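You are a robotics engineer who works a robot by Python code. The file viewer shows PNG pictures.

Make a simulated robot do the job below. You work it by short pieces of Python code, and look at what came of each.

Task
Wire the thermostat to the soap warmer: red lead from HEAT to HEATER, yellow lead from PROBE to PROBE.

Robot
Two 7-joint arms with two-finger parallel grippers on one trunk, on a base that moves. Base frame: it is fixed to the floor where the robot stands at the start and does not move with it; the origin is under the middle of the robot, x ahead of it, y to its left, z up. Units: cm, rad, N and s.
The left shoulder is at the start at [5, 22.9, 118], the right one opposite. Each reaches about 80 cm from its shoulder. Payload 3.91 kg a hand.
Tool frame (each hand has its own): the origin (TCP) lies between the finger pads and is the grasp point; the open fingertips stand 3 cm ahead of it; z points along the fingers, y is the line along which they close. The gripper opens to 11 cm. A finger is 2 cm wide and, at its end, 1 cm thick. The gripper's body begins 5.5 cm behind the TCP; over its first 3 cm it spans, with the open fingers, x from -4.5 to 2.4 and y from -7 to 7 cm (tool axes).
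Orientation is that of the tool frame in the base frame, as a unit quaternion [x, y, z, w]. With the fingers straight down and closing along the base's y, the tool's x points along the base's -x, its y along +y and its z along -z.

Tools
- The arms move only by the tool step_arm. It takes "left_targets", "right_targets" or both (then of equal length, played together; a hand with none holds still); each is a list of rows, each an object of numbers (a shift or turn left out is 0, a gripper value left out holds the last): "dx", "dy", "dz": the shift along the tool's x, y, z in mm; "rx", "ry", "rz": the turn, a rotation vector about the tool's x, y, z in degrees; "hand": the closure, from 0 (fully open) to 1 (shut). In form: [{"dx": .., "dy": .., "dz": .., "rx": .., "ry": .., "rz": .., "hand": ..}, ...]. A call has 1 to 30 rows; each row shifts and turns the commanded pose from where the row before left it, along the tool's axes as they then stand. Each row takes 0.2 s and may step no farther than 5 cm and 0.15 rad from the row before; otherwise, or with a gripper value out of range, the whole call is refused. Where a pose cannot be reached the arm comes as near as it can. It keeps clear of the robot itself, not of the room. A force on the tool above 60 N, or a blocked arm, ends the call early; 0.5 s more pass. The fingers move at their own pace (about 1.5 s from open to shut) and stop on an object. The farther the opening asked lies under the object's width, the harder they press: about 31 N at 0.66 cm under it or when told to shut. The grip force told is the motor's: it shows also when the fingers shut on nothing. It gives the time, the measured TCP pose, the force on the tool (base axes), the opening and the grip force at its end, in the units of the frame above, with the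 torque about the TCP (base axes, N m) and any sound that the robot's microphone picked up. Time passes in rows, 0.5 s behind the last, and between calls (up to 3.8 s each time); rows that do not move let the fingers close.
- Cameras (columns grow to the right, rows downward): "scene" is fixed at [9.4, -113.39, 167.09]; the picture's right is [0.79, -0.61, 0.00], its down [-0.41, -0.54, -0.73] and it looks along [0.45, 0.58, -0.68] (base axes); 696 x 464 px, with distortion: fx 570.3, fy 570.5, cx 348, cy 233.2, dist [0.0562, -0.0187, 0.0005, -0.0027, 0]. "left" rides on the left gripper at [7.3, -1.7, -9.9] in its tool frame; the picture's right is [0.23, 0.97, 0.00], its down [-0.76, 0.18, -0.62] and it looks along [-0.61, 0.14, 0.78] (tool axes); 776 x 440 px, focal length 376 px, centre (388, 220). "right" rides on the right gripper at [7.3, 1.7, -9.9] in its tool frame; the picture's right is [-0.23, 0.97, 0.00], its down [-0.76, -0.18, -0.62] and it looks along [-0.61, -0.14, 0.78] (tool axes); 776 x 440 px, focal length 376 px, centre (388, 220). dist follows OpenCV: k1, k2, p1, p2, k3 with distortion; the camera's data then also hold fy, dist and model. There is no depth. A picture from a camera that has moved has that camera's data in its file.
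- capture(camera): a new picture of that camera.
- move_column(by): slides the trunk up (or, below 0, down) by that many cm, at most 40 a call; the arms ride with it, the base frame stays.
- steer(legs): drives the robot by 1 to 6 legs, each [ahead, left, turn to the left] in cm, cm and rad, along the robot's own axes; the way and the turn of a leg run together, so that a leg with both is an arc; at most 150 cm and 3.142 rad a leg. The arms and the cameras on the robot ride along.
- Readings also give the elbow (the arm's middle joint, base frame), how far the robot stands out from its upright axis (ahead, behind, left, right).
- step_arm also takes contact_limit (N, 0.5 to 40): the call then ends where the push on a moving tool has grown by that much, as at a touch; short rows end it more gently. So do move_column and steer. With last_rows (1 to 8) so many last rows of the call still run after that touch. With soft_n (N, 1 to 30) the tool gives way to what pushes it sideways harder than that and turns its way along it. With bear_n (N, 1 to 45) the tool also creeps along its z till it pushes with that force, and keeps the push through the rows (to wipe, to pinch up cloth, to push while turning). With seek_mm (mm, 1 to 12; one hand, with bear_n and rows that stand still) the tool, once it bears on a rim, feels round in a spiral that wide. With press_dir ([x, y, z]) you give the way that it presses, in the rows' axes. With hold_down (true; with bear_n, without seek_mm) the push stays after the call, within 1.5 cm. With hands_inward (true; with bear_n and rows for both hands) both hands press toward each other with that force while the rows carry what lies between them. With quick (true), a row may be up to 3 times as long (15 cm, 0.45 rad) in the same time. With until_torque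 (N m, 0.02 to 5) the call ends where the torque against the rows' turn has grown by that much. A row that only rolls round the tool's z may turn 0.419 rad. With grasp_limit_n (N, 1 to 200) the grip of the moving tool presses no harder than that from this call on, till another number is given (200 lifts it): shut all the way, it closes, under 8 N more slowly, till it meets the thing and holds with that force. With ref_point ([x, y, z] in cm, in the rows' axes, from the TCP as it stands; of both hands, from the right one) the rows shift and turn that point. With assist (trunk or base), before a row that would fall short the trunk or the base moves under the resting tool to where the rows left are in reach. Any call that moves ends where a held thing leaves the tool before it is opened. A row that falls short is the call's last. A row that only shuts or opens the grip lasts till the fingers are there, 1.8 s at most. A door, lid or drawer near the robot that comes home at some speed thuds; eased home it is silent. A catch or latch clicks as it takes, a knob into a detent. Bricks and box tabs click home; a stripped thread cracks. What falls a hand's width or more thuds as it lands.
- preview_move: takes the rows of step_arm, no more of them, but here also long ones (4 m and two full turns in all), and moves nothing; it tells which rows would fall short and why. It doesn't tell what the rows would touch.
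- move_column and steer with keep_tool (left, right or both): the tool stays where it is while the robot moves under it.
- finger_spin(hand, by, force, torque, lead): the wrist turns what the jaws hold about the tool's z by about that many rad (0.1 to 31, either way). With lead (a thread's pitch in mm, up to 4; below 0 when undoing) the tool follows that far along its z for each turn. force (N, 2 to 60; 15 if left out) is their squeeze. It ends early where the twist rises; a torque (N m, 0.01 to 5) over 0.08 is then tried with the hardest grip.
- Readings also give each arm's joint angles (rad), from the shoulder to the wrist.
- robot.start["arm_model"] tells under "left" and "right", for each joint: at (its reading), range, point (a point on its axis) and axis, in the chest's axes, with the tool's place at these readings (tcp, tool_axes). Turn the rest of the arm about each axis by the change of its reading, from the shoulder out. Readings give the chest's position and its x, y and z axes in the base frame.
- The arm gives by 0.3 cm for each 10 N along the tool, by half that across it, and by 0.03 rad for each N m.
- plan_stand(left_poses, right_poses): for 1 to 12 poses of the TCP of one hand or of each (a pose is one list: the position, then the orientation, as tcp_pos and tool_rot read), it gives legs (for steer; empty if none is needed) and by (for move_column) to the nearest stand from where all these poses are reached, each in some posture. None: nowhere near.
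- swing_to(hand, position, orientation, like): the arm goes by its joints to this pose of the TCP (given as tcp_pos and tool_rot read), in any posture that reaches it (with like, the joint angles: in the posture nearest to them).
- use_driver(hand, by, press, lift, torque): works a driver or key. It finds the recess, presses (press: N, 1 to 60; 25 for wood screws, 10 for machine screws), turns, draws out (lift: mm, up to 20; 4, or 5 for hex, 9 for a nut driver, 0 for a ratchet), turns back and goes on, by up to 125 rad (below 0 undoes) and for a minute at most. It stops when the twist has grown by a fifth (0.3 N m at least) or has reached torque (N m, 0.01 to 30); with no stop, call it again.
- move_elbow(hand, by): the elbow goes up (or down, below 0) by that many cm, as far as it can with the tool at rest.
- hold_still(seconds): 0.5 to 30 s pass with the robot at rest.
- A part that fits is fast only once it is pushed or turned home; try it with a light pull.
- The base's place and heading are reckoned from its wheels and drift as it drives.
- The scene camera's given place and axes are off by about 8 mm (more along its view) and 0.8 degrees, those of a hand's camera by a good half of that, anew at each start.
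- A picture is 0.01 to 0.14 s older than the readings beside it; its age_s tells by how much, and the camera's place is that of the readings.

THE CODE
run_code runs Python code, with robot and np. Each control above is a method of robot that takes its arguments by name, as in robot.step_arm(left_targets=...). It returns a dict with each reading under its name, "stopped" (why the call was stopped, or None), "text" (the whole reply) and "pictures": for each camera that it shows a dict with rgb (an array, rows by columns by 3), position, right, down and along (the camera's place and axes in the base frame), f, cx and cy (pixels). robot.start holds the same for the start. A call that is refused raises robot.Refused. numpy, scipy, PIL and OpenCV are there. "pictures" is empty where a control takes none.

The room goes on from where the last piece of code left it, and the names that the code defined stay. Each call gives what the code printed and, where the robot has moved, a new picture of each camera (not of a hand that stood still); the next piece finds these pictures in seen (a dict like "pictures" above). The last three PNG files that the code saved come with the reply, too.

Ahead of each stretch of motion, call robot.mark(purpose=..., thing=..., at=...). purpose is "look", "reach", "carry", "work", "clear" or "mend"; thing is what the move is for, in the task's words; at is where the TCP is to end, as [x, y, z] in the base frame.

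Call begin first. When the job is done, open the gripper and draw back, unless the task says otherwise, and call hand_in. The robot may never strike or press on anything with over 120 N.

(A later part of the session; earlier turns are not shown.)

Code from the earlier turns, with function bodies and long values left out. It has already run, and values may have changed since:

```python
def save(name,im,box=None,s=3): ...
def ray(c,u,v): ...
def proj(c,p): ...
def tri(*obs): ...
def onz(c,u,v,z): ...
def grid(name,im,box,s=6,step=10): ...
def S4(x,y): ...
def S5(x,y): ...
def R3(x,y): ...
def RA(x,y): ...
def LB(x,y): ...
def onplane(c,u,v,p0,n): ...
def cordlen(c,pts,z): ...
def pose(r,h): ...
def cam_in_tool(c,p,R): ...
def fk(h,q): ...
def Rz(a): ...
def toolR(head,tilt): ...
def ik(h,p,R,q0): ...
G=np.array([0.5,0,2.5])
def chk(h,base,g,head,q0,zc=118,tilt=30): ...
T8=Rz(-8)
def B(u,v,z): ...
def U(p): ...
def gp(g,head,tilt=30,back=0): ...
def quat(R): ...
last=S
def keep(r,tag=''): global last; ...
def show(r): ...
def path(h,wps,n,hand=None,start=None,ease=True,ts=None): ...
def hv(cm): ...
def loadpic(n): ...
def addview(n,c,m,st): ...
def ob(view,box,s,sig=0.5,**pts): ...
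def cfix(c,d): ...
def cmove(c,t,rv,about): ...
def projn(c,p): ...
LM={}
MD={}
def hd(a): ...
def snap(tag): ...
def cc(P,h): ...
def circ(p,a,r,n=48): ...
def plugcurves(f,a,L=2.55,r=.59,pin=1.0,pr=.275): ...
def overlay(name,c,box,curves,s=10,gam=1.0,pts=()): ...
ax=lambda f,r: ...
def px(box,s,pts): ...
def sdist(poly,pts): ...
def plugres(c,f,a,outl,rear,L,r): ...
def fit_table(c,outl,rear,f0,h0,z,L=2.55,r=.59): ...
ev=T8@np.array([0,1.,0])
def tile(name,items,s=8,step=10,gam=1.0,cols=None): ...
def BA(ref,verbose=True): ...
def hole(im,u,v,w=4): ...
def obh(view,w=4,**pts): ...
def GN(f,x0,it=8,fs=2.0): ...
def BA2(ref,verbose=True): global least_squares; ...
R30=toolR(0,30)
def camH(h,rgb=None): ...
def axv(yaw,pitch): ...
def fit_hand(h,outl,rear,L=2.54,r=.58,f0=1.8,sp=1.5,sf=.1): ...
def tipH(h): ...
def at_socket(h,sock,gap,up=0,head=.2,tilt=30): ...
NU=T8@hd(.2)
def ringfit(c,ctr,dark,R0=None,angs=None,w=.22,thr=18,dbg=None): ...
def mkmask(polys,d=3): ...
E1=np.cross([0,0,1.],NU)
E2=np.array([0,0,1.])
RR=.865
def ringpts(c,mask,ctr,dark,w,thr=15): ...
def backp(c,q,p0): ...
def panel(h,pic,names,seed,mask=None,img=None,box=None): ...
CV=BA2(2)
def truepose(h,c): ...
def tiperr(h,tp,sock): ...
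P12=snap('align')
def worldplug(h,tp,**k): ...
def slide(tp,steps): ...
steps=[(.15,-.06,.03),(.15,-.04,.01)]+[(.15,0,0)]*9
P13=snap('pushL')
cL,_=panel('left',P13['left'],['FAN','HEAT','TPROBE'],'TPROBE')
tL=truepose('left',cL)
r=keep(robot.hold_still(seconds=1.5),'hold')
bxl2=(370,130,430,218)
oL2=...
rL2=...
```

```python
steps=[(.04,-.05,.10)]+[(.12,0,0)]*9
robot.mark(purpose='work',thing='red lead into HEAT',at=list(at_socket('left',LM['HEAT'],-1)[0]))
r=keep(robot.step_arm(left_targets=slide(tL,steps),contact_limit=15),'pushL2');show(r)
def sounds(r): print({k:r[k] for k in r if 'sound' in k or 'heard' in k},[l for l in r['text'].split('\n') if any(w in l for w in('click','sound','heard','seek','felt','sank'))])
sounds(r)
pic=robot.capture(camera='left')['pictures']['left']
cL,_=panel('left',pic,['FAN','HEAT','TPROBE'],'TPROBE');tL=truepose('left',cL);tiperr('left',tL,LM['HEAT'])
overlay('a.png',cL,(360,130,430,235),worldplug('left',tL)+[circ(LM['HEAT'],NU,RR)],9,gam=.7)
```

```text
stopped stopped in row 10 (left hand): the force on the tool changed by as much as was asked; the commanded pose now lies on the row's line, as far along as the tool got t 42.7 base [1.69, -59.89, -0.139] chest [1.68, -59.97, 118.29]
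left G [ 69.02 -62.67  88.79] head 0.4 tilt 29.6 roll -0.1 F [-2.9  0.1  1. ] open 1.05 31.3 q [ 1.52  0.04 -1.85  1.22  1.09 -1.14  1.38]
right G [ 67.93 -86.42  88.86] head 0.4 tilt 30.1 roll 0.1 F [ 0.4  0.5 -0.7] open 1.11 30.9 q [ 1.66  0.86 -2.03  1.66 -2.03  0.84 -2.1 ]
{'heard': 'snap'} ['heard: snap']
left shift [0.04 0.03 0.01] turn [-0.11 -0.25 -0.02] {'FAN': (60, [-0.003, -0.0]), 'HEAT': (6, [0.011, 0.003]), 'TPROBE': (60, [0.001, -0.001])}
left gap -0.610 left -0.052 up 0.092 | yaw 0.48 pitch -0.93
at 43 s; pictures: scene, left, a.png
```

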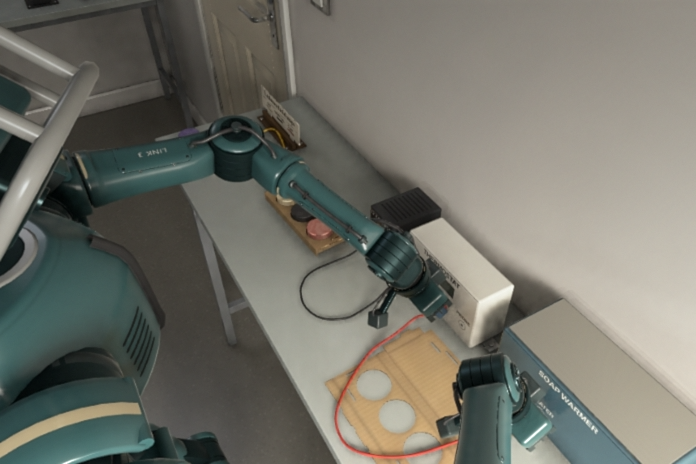

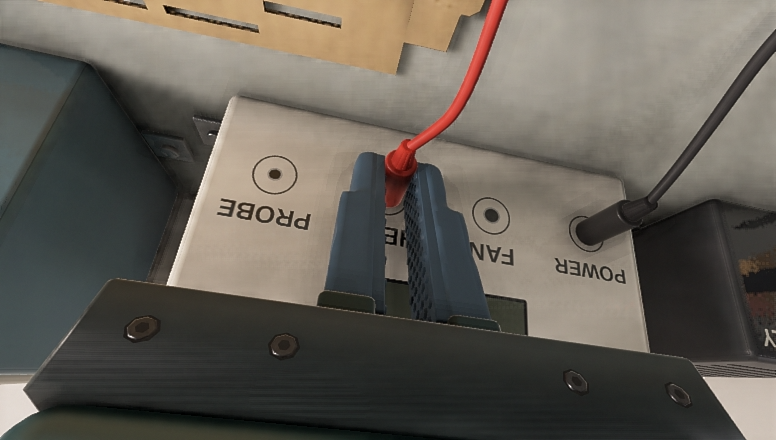

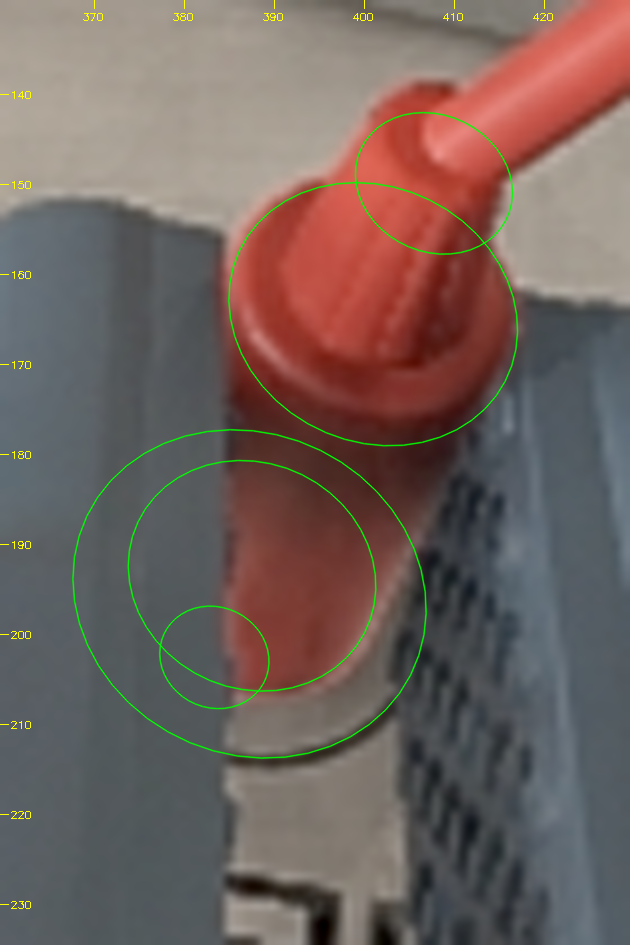

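```python
P14=snap('pushL2')
p0=pose(last,'left')[0]
robot.mark(purpose='work',thing='red lead in HEAT, light pull',at=list(p0-.15*NU))
r=keep(robot.step_arm(left_targets=slide(tL,[(-.04,0,0)]*4+[(0,0,0)]*4)),'pullL');show(r);sounds(r);print(U(r['left_mean force']))
pic=robot.capture(camera='left')['pictures']['left']
cL,_=panel('left',pic,['FAN','HEAT','TPROBE'],'TPROBE');tL=truepose('left',cL);tiperr('left',tL,LM['HEAT'])
PW=LM['FAN']+(LM['FAN']-LM['HEAT'])
overlay('a.png',cL,(555,180,675,260),[circ(PW,NU,RR)]+plugcurves(PW,NU,r=.59)[:2],9,gam=.6)
```

```text
stopped None t 44.4 base [1.68, -59.88, -0.139] chest [1.7, -59.98, 118.29]
left G [ 69.01 -62.66  88.78] head 0.6 tilt 30.2 roll 0.1 F [-0.2  0.1 -0.6] open 1.05 30.6 q [ 1.52  0.04 -1.85  1.23  1.08 -1.14  1.39]
right G [ 67.95 -86.42  88.83] head 0.4 tilt 30.0 roll 0.1 F [-0.  -0.4 -0.2] open 1.1 30.6 q [ 1.66  0.86 -2.03  1.66 -2.03  0.84 -2.1 ]
{} []
[-0.93 -0.8  -0.49]
left shift [-0.17 -0.01  0.07] turn [-0.22 -0.27  0.02] {'FAN': (60, [-0.003, -0.0]), 'HEAT': (6, [0.01, 0.004]), 'TPROBE': (60, [0.002, -0.001])}
left gap -0.607 left -0.051 up 0.115 | yaw 0.47 pitch -0.29
at 44 s; pictures: scene, a.png
```

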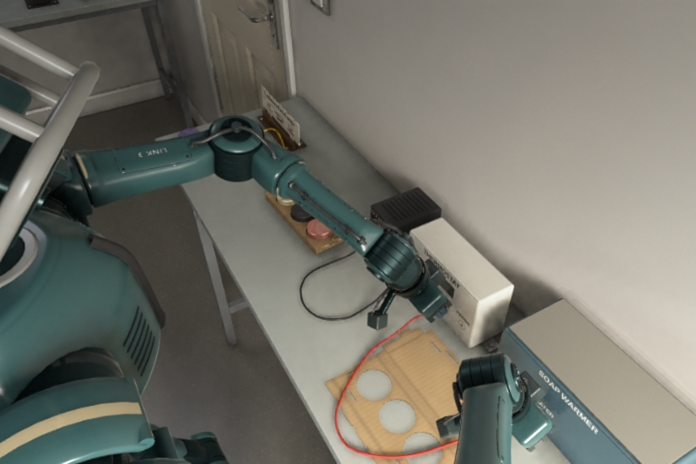

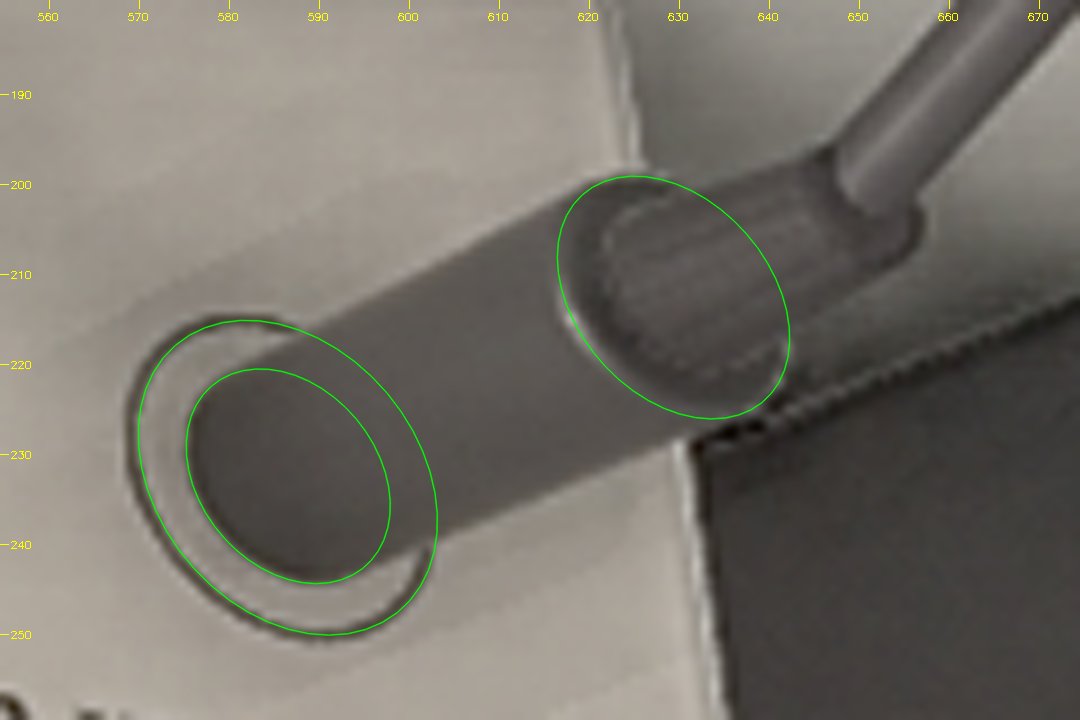

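```python
r=keep(robot.step_arm(left_targets=slide(tL,[(-.035,0,0)]*4+[(0,0,0)]*4),contact_limit=5),'pullL');show(r);sounds(r);print(U(r.get('left_mean force',r['left_ft_force'])))
pic=robot.capture(camera='left')['pictures']['left']
cL,_=panel('left',pic,['FAN','HEAT','TPROBE'],'TPROBE');tL=truepose('left',cL);tiperr('left',tL,LM['HEAT'])
overlay('a.png',cL,(360,130,430,235),plugcurves(LM['HEAT'],NU,L=2.58,r=.595)+[circ(LM['HEAT'],NU,RR)],9,gam=.7)
```

```text
stopped None t 46.2 base [1.68, -59.88, -0.139] chest [1.73, -59.98, 118.29]
left G [ 69.01 -62.66  88.78] head 0.4 tilt 30.4 roll 0.2 F [ 3.2 -0.2  0.3] open 1.05 30.6 q [ 1.52  0.04 -1.85  1.23  1.07 -1.14  1.4 ]
right G [ 67.97 -86.41  88.81] head 0.4 tilt 30.0 roll 0.1 F [ 0.1 -0.8 -1. ] open 1.1 31.2 q [ 1.66  0.86 -2.03  1.66 -2.03  0.84 -2.1 ]
{} []
[ 2.68  0.08 -0.16]
left shift [-0.13 -0.03  0.02] turn [-0.11 -0.23 -0.05] {'FAN': (60, [-0.003, -0.0]), 'HEAT': (6, [0.015, 0.001]), 'TPROBE': (60, [0.002, -0.001])}
left gap -0.606 left -0.051 up 0.124 | yaw 0.54 pitch -0.12
at 46 s; pictures: scene, a.png
```

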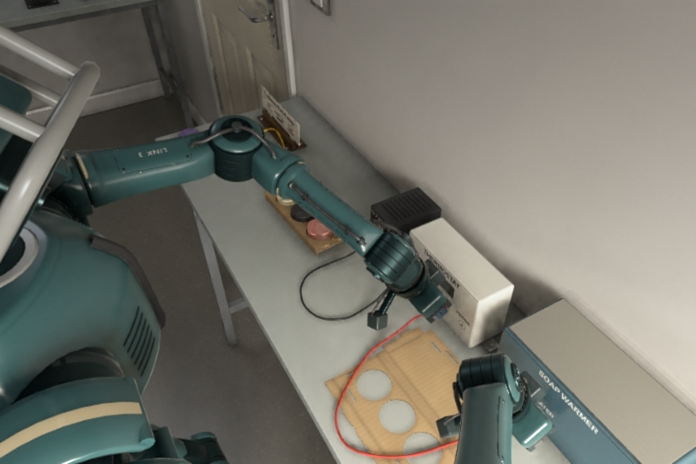

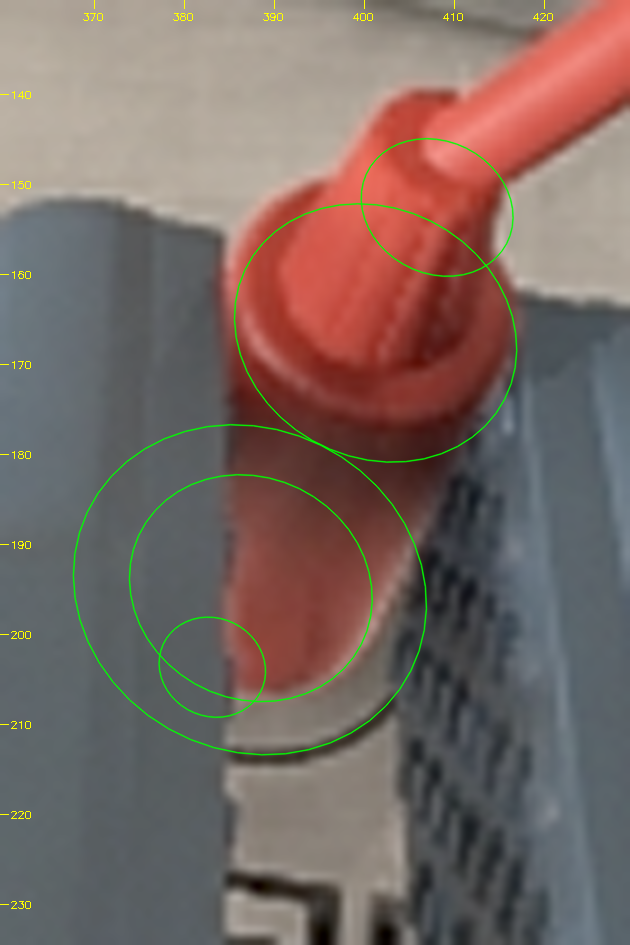

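```python
NAMES={'left':(['FAN','HEAT','TPROBE'],'TPROBE'),'right':(['HEATER','WPROBE','LAMP'],'WPROBE')}
def look(h,sock):
    pic=robot.capture(camera=h)['pictures'][h]
    c,_=panel(h,pic,*NAMES[h]);tp=truepose(h,c);tiperr(h,tp,LM[sock])
    p,R=tp;d=p+R@(G+R30.T@tipH(h))-LM[sock]
    return c,tp,np.array([-d@NU,d@E1,d[2]])
cLseat=cL
print(U(LM['Af']),U(LM['c1']))
cR,tR,e=look('right','HEATER')
mv=np.array([e[0]-.2,-e[1],.05-e[2]])
robot.mark(purpose='work',thing='red lead into HEATER',at=list(at_socket('right',LM['HEATER'],-1)[0]))
r=keep(robot.step_arm(right_targets=slide(tR,[mv/2]*2),contact_limit=6),'mouthR');show(r)
cR,tR,e=look('right','HEATER')
```

```text
[ 47.83 -30.06  85.58] [ 47.19 -63.03  84.97]
right shift [0.04 0.04 0.05] turn [-0.06 -0.08 -0.06] {'HEATER': (10, [0.004, 0.003]), 'WPROBE': (60, [-0.0, 0.0]), 'LAMP': (60, [-0.0, -0.0])}
right gap 0.671 left -0.096 up 0.095 | yaw -0.13 pitch -0.01
stopped None t 47.0 base [1.68, -59.88, -0.139] chest [1.73, -59.98, 118.29]
left G [ 69.01 -62.66  88.78] head 0.4 tilt 30.4 roll 0.2 F [2.9 0.  0.2] open 1.05 30.9 q [ 1.52  0.04 -1.85  1.23  1.07 -1.14  1.4 ]
right G [ 68.36 -86.51  88.88] head 0.4 tilt 30.0 roll 0.0 F [-0.3 -0.2 -0.2] open 1.1 31.1 q [ 1.66  0.85 -2.03  1.64 -2.02  0.84 -2.12]
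right shift [0.01 0.09 0.01] turn [-0.08 -0.06 -0.18] {'HEATER': (9, [0.008, 0.005]), 'WPROBE': (60, [-0.0, 0.0]), 'LAMP': (60, [0.0, -0.0])}
right gap 0.177 left -0.092 up 0.036 | yaw -0.15 pitch -0.00
at 47 s; pictures: scene, right
```

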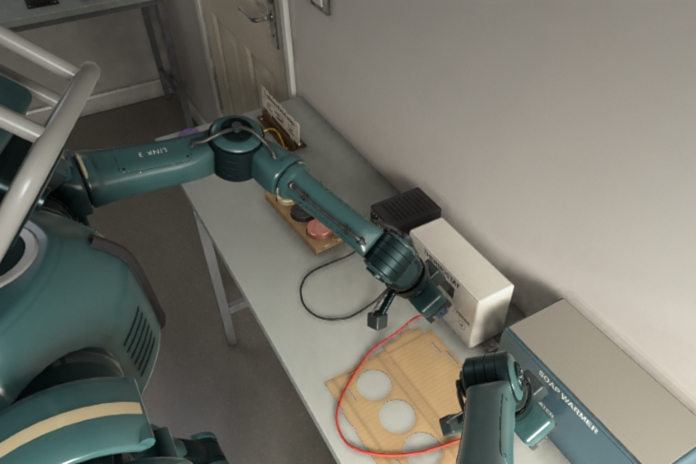

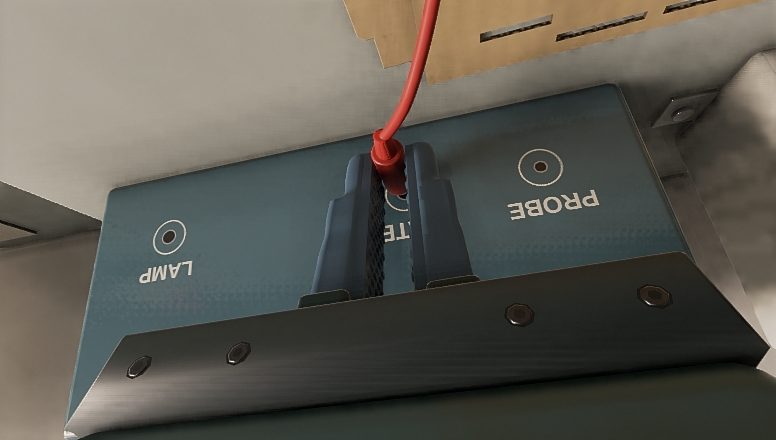

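```python
steps=[(.05,.085,.02)]+[(.13,0,0)]*13
r=keep(robot.step_arm(right_targets=slide(tR,steps),contact_limit=15),'pushR');show(r);sounds(r)
cR,tR,e=look('right','HEATER')
overlay('a.png',cR,(355,115,425,220),plugcurves(LM['HEATER'],NU,L=2.58,r=.595)+[circ(LM['HEATER'],NU,RR)],9,gam=.7)
```

```text
stopped stopped in row 13 (right hand): the force on the tool changed by as much as was asked; the commanded pose now lies on the row's line, as far along as the tool got t 50.1 base [1.68, -59.88, -0.139] chest [1.7, -59.98, 118.29]
left G [ 69.01 -62.65  88.81] head 0.7 tilt 30.5 roll 0.2 F [-0.8  0.2  0.1] open 1.05 31.5 q [ 1.52  0.04 -1.86  1.23  1.07 -1.14  1.4 ]
right G [ 69.5  -86.31  88.98] head 0.3 tilt 29.5 roll 0.0 F [-0.7 -1.6 -0.9] open 1.1 31.4 q [ 1.65  0.82 -2.02  1.59 -1.98  0.84 -2.15]
{'heard': 'snap'} ['heard: snap']
right shift [0.08 0.1  0.03] turn [ 0.   -0.1  -0.19] {'HEATER': (7, [0.01, 0.003]), 'WPROBE': (60, [-0.0, -0.0]), 'LAMP': (60, [0.0, -0.0])}
right gap -0.794 left 0.025 up 0.102 | yaw -0.29 pitch -0.53
at 50 s; pictures: scene, right, a.png
```

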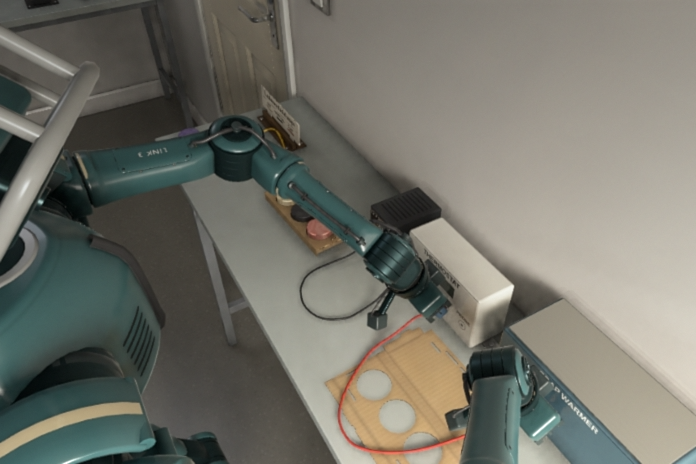

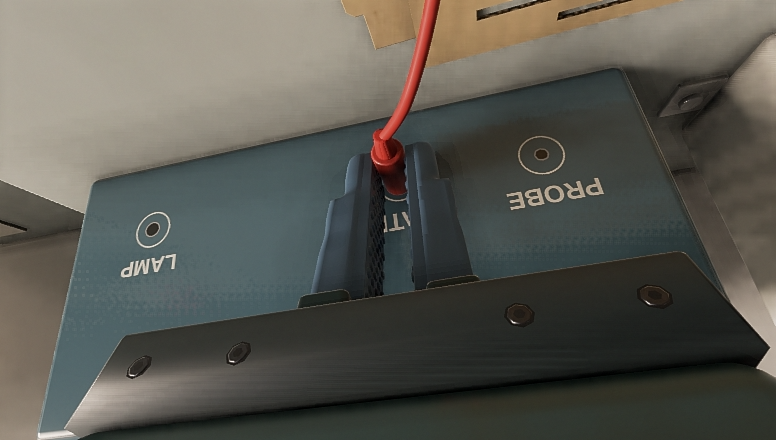

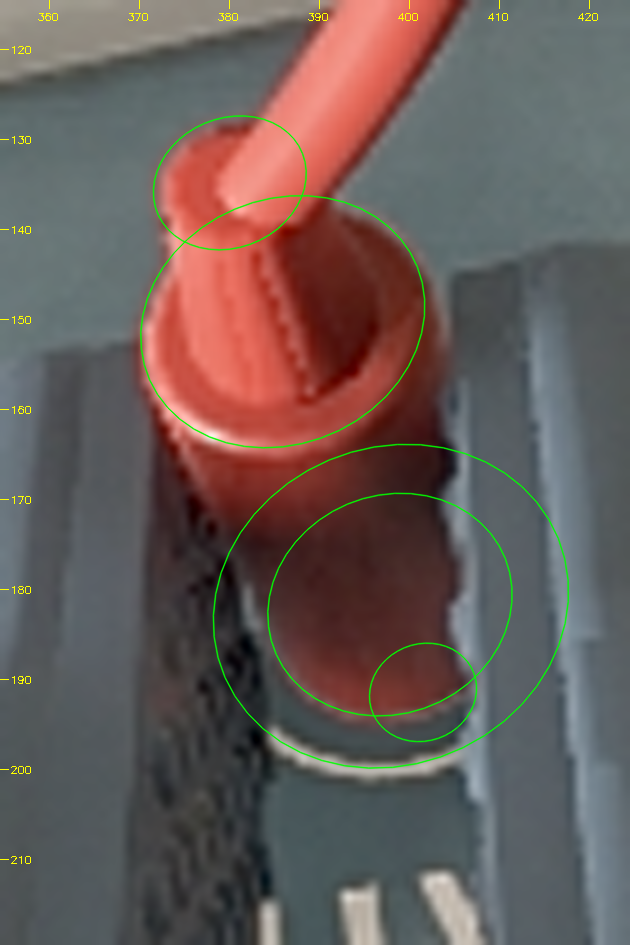

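```python
P15=snap('pushR');cRseat=cR
robot.mark(purpose='work',thing='red lead in HEATER, light pull',at=list(pose(last,'right')[0]-.2*NU))
r=keep(robot.step_arm(right_targets=slide(tR,[(-.036,0,0)]*6+[(0,0,0)]*3),contact_limit=5),'pullR');show(r);sounds(r);print(U(r.get('right_mean force',r['right_ft_force'])))
cR,tR,e=look('right','HEATER')
```

```text
stopped None t 52.0 base [1.68, -59.88, -0.139] chest [1.73, -59.99, 118.29]
left G [ 69.01 -62.65  88.81] head 0.7 tilt 30.5 roll 0.2 F [-0.6  0.3  0.7] open 1.05 30.8 q [ 1.52  0.04 -1.86  1.23  1.07 -1.14  1.4 ]
right G [ 69.5  -86.31  88.95] head 0.2 tilt 30.4 roll 0.1 F [ 3.8 -0.8 -0.7] open 1.1 30.8 q [ 1.65  0.83 -2.02  1.6  -2.01  0.83 -2.13]
{} []
[ 4.   -1.27 -0.1 ]
right shift [-0.08 -0.03 -0.09] turn [-0.06 -0.03 -0.15] {'HEATER': (8, [0.009, 0.003]), 'WPROBE': (60, [-0.0, 0.0]), 'LAMP': (60, [0.0, -0.0])}
right gap -0.787 left 0.024 up 0.109 | yaw -0.43 pitch 0.36
at 52 s; pictures: scene
```

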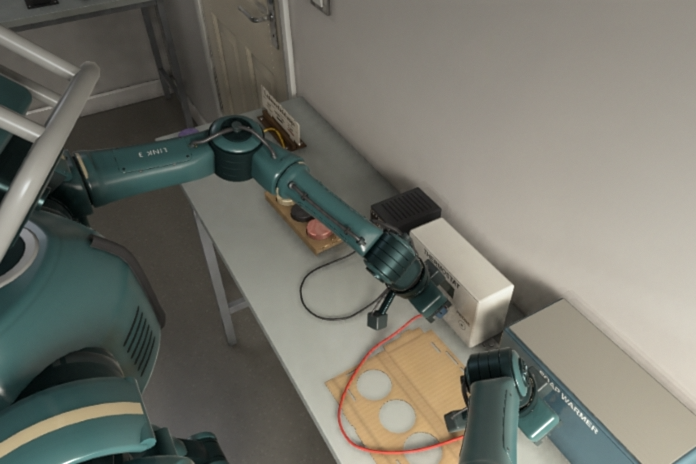

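```python
print('chest front',U(onplane(CV['s'],166,325,B(0,-62,0),ev)),'knee',U(onplane(CV['s'],218,440,B(0,-50,0),ev)))
print('left furniture',[U(onz(CV['l0'],u,v,0)) for u,v in[(684,205),(752,232),(592,187)]])
print({k:U(LM[k]) for k in('YAf','YAr','YBf','YBr','sL','s2R')})
def backoff(h,d):
    p,R=pose(last,h);return p-d*R[:,2],R
wl=[backoff('left',8),gp((60,-33,105),-100)];wr=[backoff('right',8),gp((57.2,-62.7,99.5),-100)]
op=[{'hand':hv(2.8)}]
rl=op+path('left',wl,21,ts=[.2,1]);rr=op+path('right',wr,21,ts=[.2,1])
pv=robot.preview_move(left_targets=rl,right_targets=rr);print(pv['text'])
if 'every row' in pv['text']:
    robot.mark(purpose='clear',thing='red lead',at=list(wr[-1][0]))
    r=keep(robot.step_arm(left_targets=rl,right_targets=rr),'clear');show(r);sounds(r)
```

```text
chest front [ 26.34 -62.   111.37] knee [ 28.62 -50.    60.24]
left furniture [array([ 77.47, 156.5 ,   0.  ]), array([ 77.93, 198.55,   0.  ]), array([ 84.23, 112.55,   0.  ])]
{'YAf': array([61.51, -9.34, 85.43]), 'YAr': array([61.96, -6.74, 85.36]), 'YBf': array([65.28, -9.99, 85.46]), 'YBr': array([65.75, -7.34, 85.44]), 'sL': array([ 64.83, -13.61,  92.46]), 's2R': array([72.06, -2.25, 92.91])}
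every row is in reach
stopped None t 57.5 base [1.68, -59.88, -0.139] chest [1.81, -59.95, 118.43]
left G [ 60.09 -33.08 105.07] head -100.3 tilt 30.4 roll -0.1 F [0.1 1.3 0.8] open 2.76 0.1 q [ 1.61  0.97 -1.45  1.4   2.08 -1.57 -1.27]
right G [ 56.89 -62.55  99.44] head -99.8 tilt 30.4 roll -0.4 F [-0.   0.1  0.5] open 2.8 0.0 q [ 1.83 -0.07 -1.98  1.18 -1.29  1.81 -0.26]
{} []
at 58 s; pictures: scene, right, left
```

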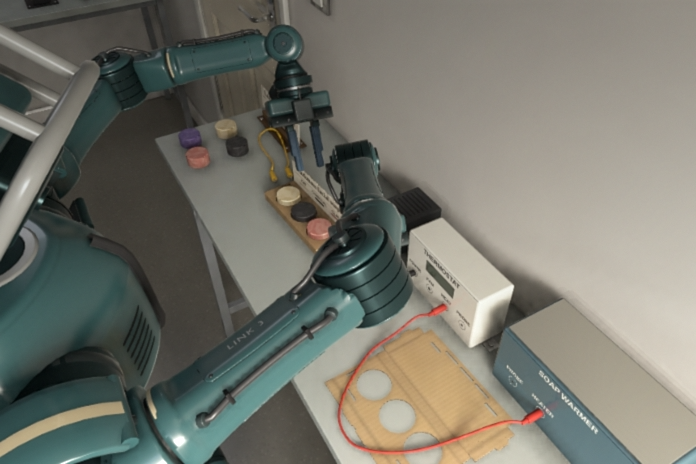

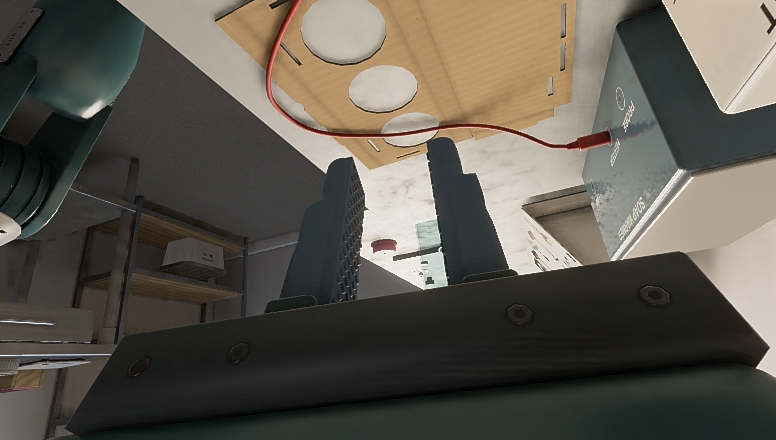

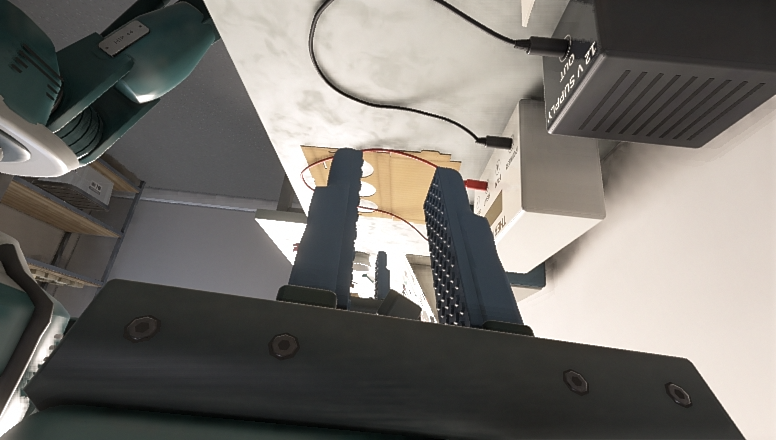

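```python
P16=snap('clear')
tile('a.png',[(P16['left']['rgb'],(450,120,540,210)),(P16['right']['rgb'],(550,100,640,190))],8)
robot.mark(purpose='reach',thing='yellow lead',at=list(gp((62.9,.4,99.5),-100)[0]))
r=keep(robot.steer(legs=[[5.5,62.5,0]]),'stand3');show(r);print(r['stands out'])
```

```text
stopped None t 63.6 base [15.67, 0.88, -0.15] chest [15.43, 0.64, 118.33]
left G [ 65.71  28.25 104.93] head -100.9 tilt 30.3 roll -0.0 F [ 0.6 -1.6  0. ] open 2.76 0.0 q [ 1.61  0.96 -1.45  1.4   2.08 -1.57 -1.27]
right G [62.06 -1.26 99.47] head -100.4 tilt 30.3 roll -0.2 F [ 0.2  0.1 -1.4] open 2.8 0.1 q [ 1.83 -0.07 -1.97  1.18 -1.29  1.81 -0.26]
[57.0, 29.5, 53.4, 29.5]
at 64 s; pictures: scene, right, left, a.png
```

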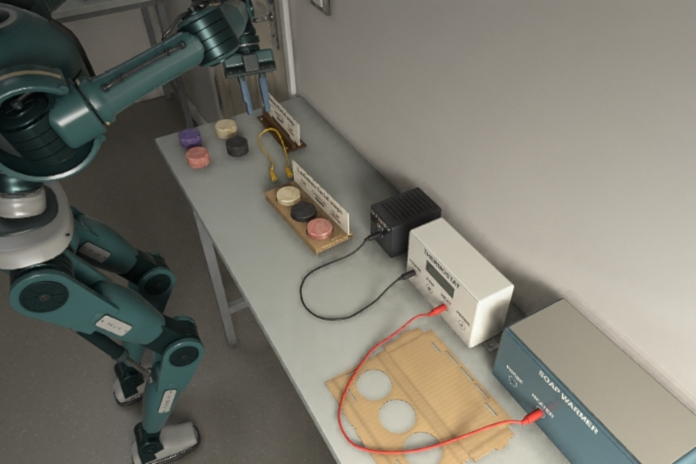

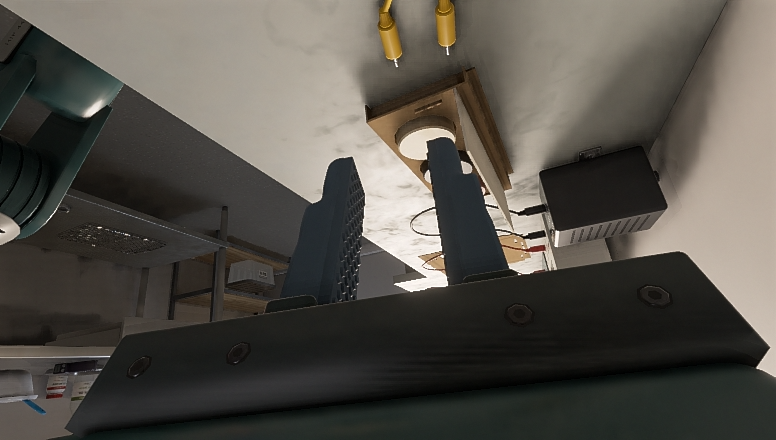

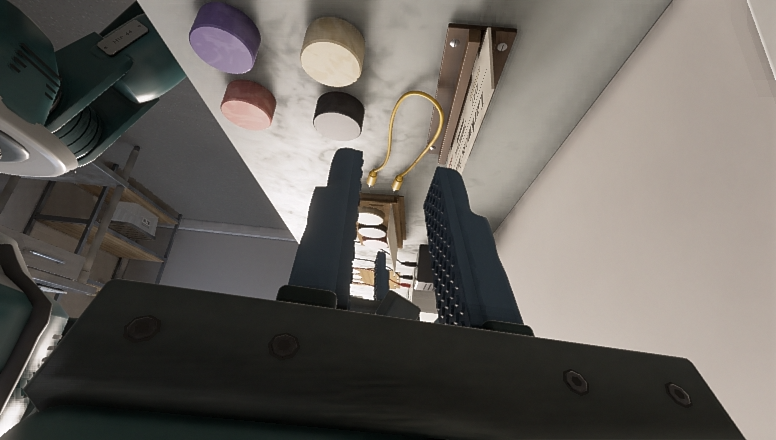

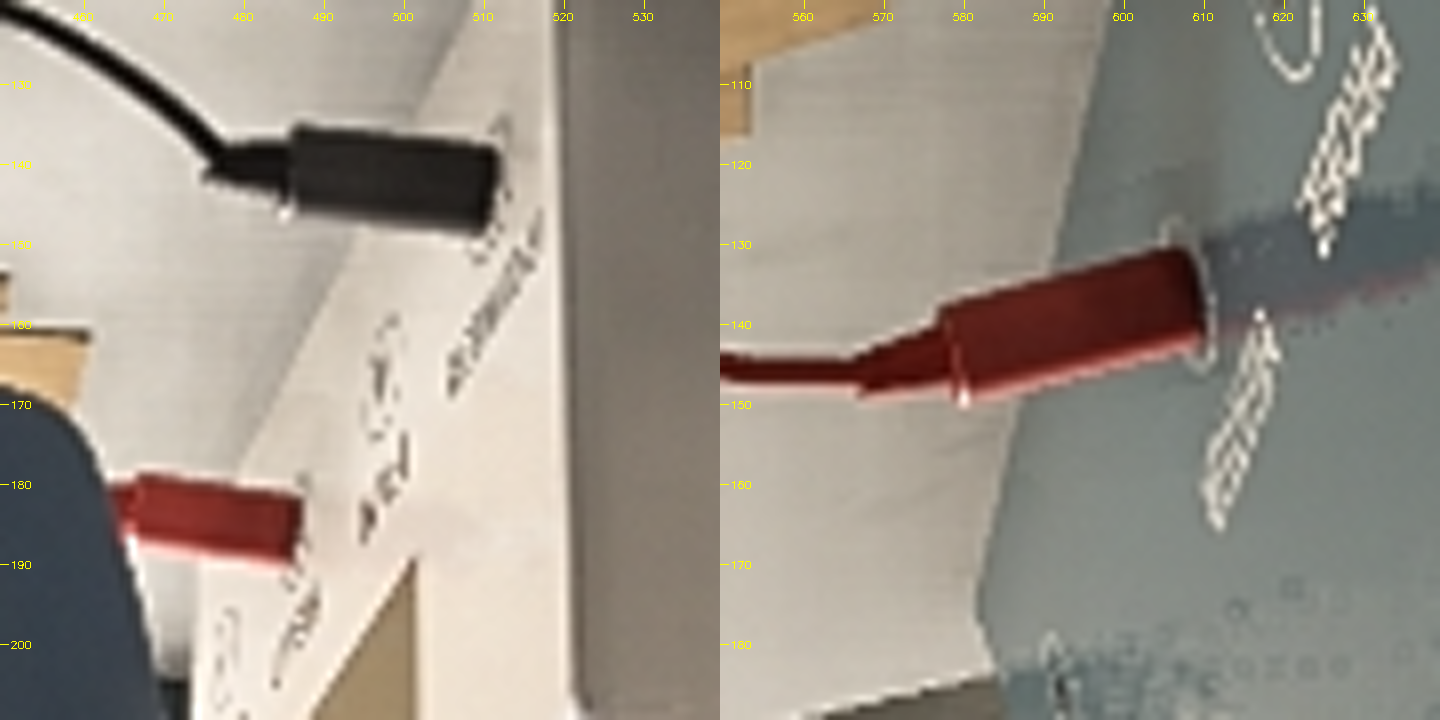

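```python
P17=snap('stand3')
grid('a.png',P17['right']['rgb'],(360,0,480,130),9)
```

```text
at 64 s; pictures: a.png
```

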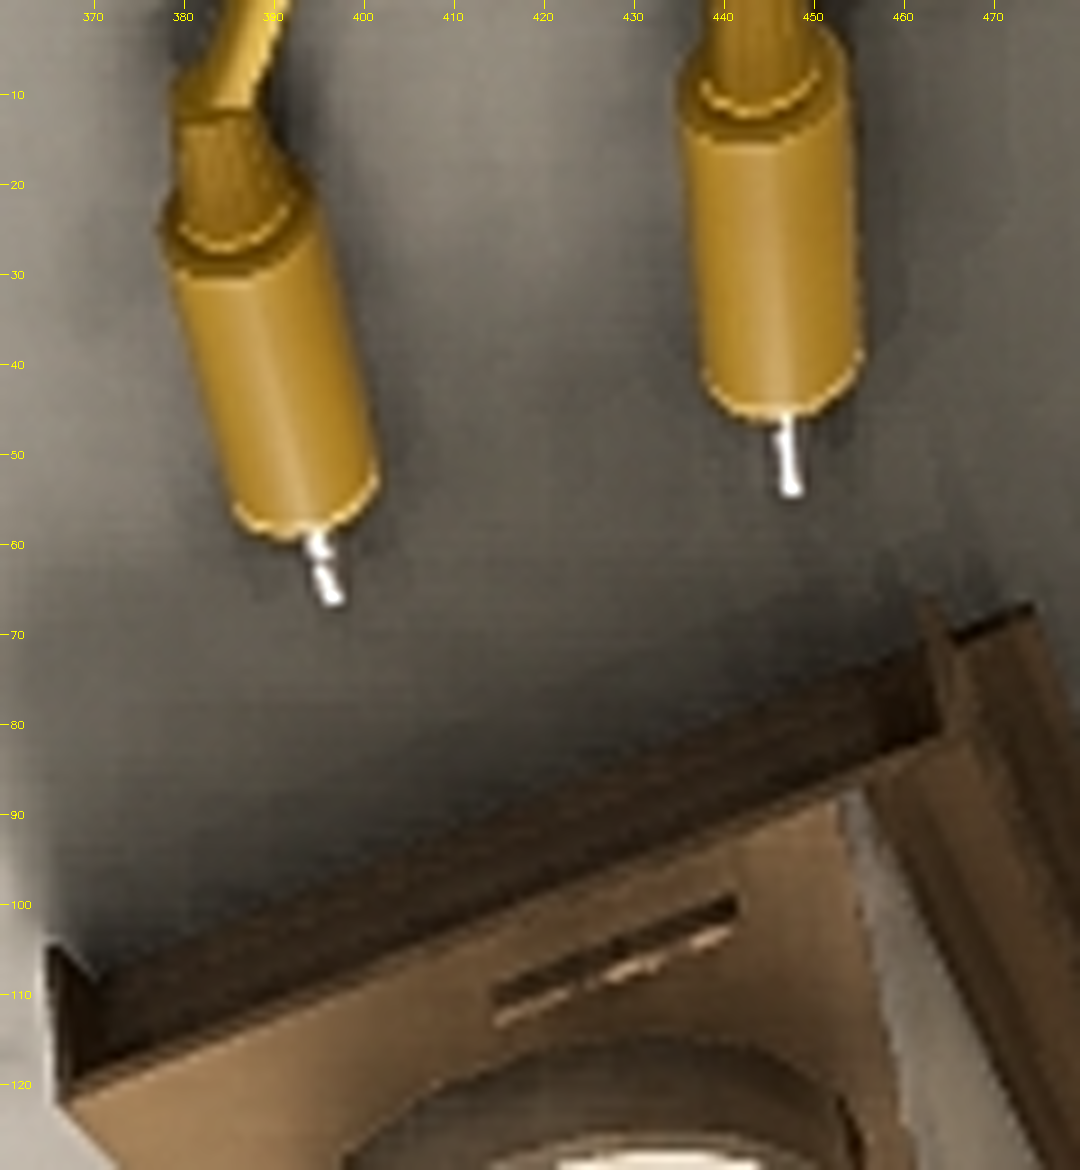

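```python
c=cc(P17,'right');bx=(360,0,480,130)
outl=px(bx,9,[(162,235),(190,350),(215,450),(235,518),(262,535),(300,538),(345,522),(378,485),(362,395),(335,275),(312,185)])
rear=px(bx,9,[(178,185),(162,235),(190,272),(240,276),(290,250),(316,205),(295,162)])
fA,hA=fit_table(c,outl,rear,U(onz(c,393,52,85.42)),-100,85.42,L=2.6,r=.6)
outl=px(bx,9,[(677,100),(690,240),(702,375),(725,410),(770,421),(820,408),(862,358),(857,220),(847,70)])
rear=px(bx,9,[(700,48),(677,100),(710,137),(770,142),(825,117),(847,70),(822,28)])
fB,hB=fit_table(c,outl,rear,U(onz(c,447,39,85.42)),-100,85.42,L=2.6,r=.6)
print('tips',U(onz(c,397,66.5,85.42)),U(onz(c,448,54.5,85.42)),'dL',U(onz(c,367,122.5,86.55)),U(LM['dL']))
TI=25
gA=np.r_[fA[:2],85.55]-1.9*hd(hA)
pA=gp(gA,hA,TI);p1=gp(gA,hA,TI,back=2.5);p0=gp(gA,hA,27,back=9)
rows=path('right',[p0,p1],9);pv=robot.preview_move(right_targets=rows);print(pv['text'],gA)
if 'every row' in pv['text']:
    robot.mark(purpose='reach',thing='yellow lead',at=list(pA[0]))
    r=keep(robot.step_arm(right_targets=rows),'YRnear');show(r)
    pic=robot.capture(camera='right')['pictures']['right'];c=cfix(pic,MD['right'])
    overlay('a.png',c,(345,75,505,195),plugcurves(B(*fA),T8@hd(hA),L=2.6,r=.6,pin=1.4,pr=.175)+plugcurves(B(*fB),T8@hd(hB),L=2.6,r=.6,pin=1.4,pr=.175),8)
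```

```text
front [60.83 -9.64 85.42] head -100.1 L 2.62 r 0.598 rms 0.19
front [ 64.67 -10.27  85.42] head -100.0 L 2.57 r 0.613 rms 0.14
tips [ 60.61 -10.93  85.42] [ 64.43 -11.62  85.42] dL [ 56.3  -14.63  86.55] [ 57.03 -14.19  86.59]
every row is in reach [61.16811694 -7.76733496 85.55      ]
stopped None t 65.7 base [15.68, 0.9, -0.15] chest [15.42, 0.67, 118.33]
left G [ 65.7   28.28 104.94] head -100.9 tilt 30.3 roll -0.0 F [-0.4  0.4 -0.2] open 2.76 0.1 q [ 1.61  0.96 -1.45  1.4   2.08 -1.57 -1.27]
right G [61.42 -6.66 87.56] head -100.1 tilt 25.2 roll 0.1 F [-0.2 -0.3  0.1] open 2.8 0.1 q [ 1.67  0.12 -2.08  1.39 -1.46  1.53 -0.19]
at 66 s; pictures: scene, right, a.png
```

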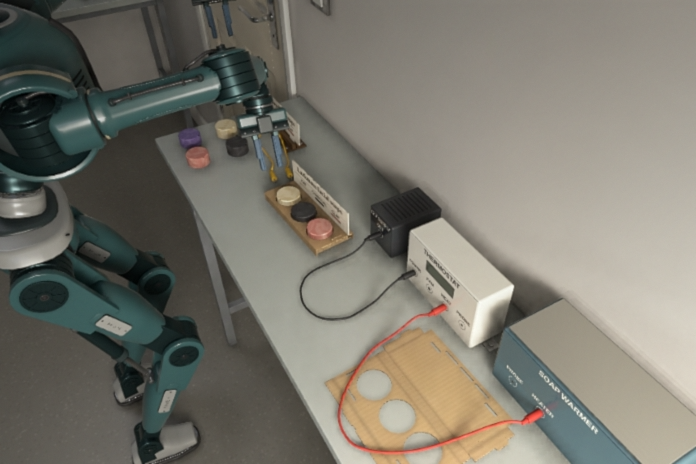

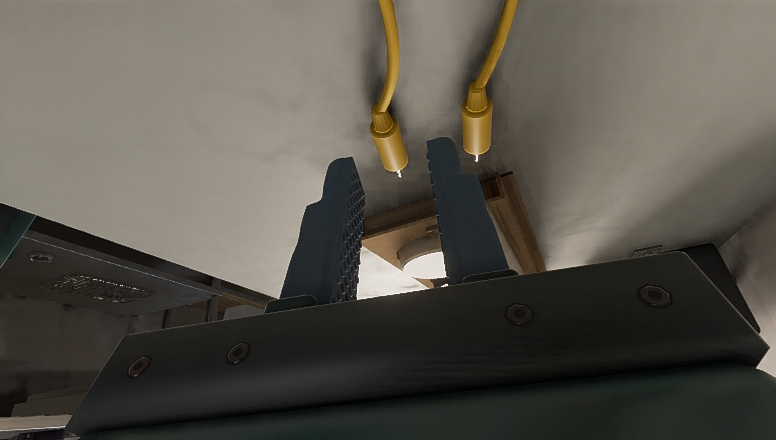

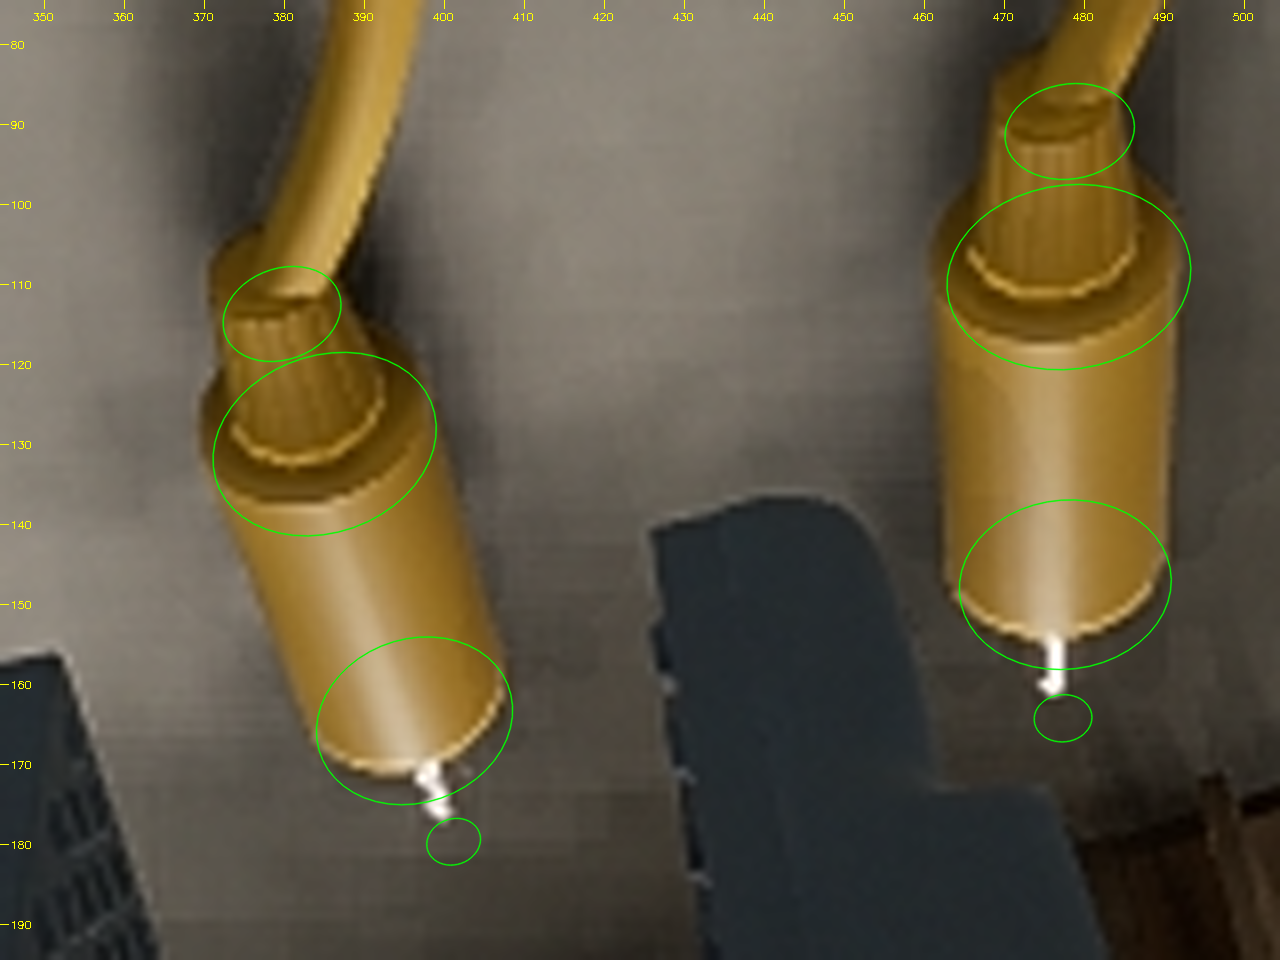

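```python
P18=snap('YRnear')
pA=gp(gA+[-.05,0,-.25],hA,TI)
r=keep(robot.step_arm(right_targets=path('right',[pA],5),contact_limit=3),'YRdown');show(r);print(gA)
pic=robot.capture(camera='right')['pictures']['right'];c=cfix(pic,MD['right'])
overlay('a.png',c,(335,105,515,225),plugcurves(B(*fA),T8@hd(hA),L=2.6,r=.6,pin=1.4,pr=.175)+plugcurves(B(*fB),T8@hd(hB),L=2.6,r=.6,pin=1.4,pr=.175),7)
```

```text
stopped stopped in row 5 (right hand): the force on the tool changed by as much as was asked; the commanded pose now lies on the row's line, as far along as the tool got t 67.7 base [15.68, 0.9, -0.15] chest [15.42, 0.68, 118.32]
left G [ 65.7   28.29 104.93] head -100.9 tilt 30.3 roll -0.0 F [ 0.  -1.  -0.4] open 2.76 0.0 q [ 1.61  0.96 -1.45  1.4   2.08 -1.57 -1.27]
right G [61.19 -7.7  85.54] head -100.2 tilt 25.0 roll -0.4 F [-0.1 -0.8  0.7] open 2.8 0.1 q [ 1.64  0.14 -2.1   1.4  -1.48  1.5  -0.19]
[61.16811694 -7.76733496 85.55      ]
at 68 s; pictures: scene, right, a.png
```

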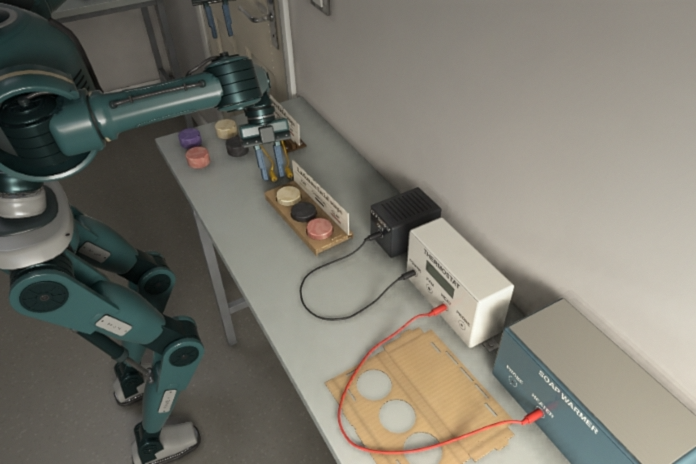

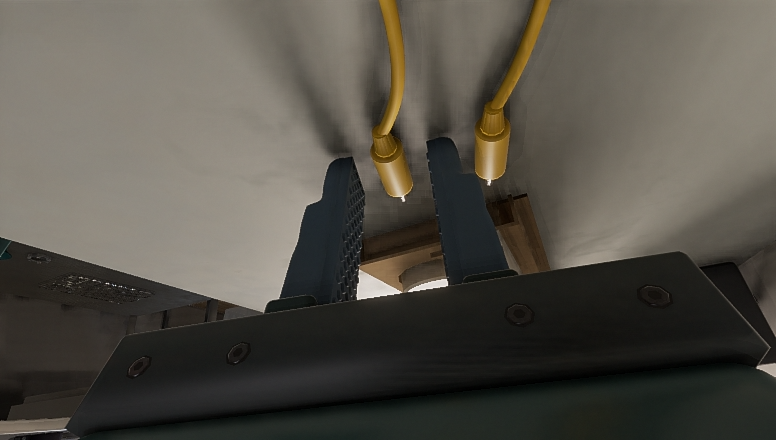

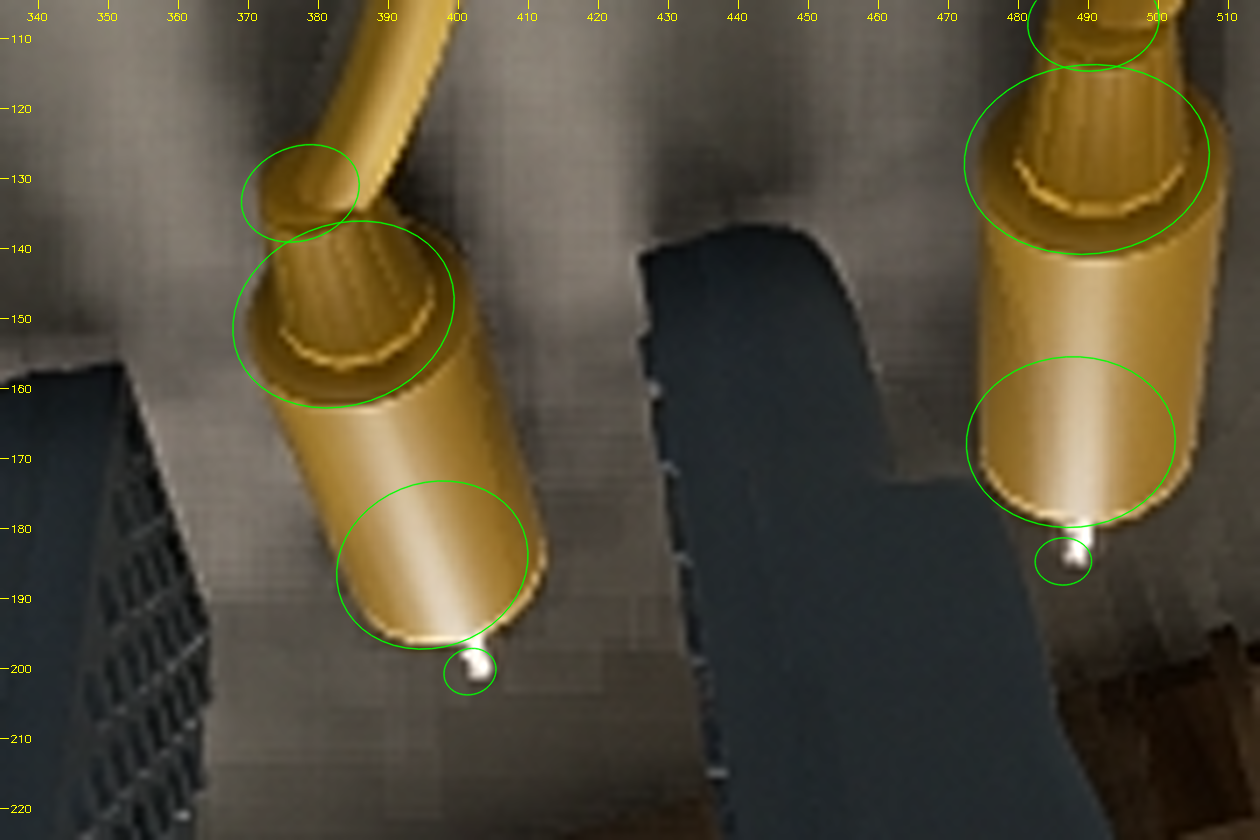

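```python
P19=snap('YRdown')
r=keep(robot.step_arm(right_targets=[{'hand':1.0}]),'YRshut');show(r)
picRs=robot.capture(camera='right')['pictures']['right']
if 0.9<r['right_opening']<1.3:
    wr=[gp((60.6,-8.6,90),-99,25),gp((51,-24,97),-88,25)]
    gB=np.r_[fB[:2],85.55]-1.9*hd(hB);pL=gp(gB,hB,24,back=9)
    rr=path('right',wr,15,ts=[.25,1]);rl=path('left',[gp((65.7,24,104.5),-100.5,29),pL],15,ts=[.3,1])
    pv=robot.preview_move(left_targets=rl,right_targets=rr);print(pv['text'])
    if 'every row' in pv['text']:
        robot.mark(purpose='reach',thing='yellow lead',at=list(pL[0]))
        r=keep(robot.step_arm(left_targets=rl,right_targets=rr),'YLpre');show(r);sounds(r)
```

```text
stopped None t 68.4 base [15.68, 0.9, -0.15] chest [15.43, 0.68, 118.33]
left G [ 65.7   28.29 104.93] head -100.9 tilt 30.3 roll -0.0 F [-0.7 -0.2  1.2] open 2.76 0.2 q [ 1.61  0.96 -1.45  1.4   2.08 -1.57 -1.27]
right G [61.18 -7.7  85.54] head -100.2 tilt 25.0 roll -0.4 F [-0.2  0.8  0.1] open 1.11 31.1 q [ 1.64  0.14 -2.1   1.4  -1.48  1.5  -0.19]
every row is in reach
stopped None t 71.9 base [15.68, 0.9, -0.15] chest [15.49, 0.7, 118.16]
left G [65.67 -4.59 93.72] head -100.2 tilt 23.9 roll -0.3 F [ 0.8 -0.3 -0.2] open 2.76 0.0 q [ 1.5   0.18 -1.62  1.25  1.8  -1.17 -0.73]
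right G [ 50.99 -24.07  97.29] head -88.0 tilt 24.9 roll 0.1 F [-1.   0.1 -1.3] open 1.11 31.1 q [ 2.05  0.8  -2.17  2.21 -1.58  1.6  -0.32]
{} []
at 72 s; pictures: scene, right, left
```

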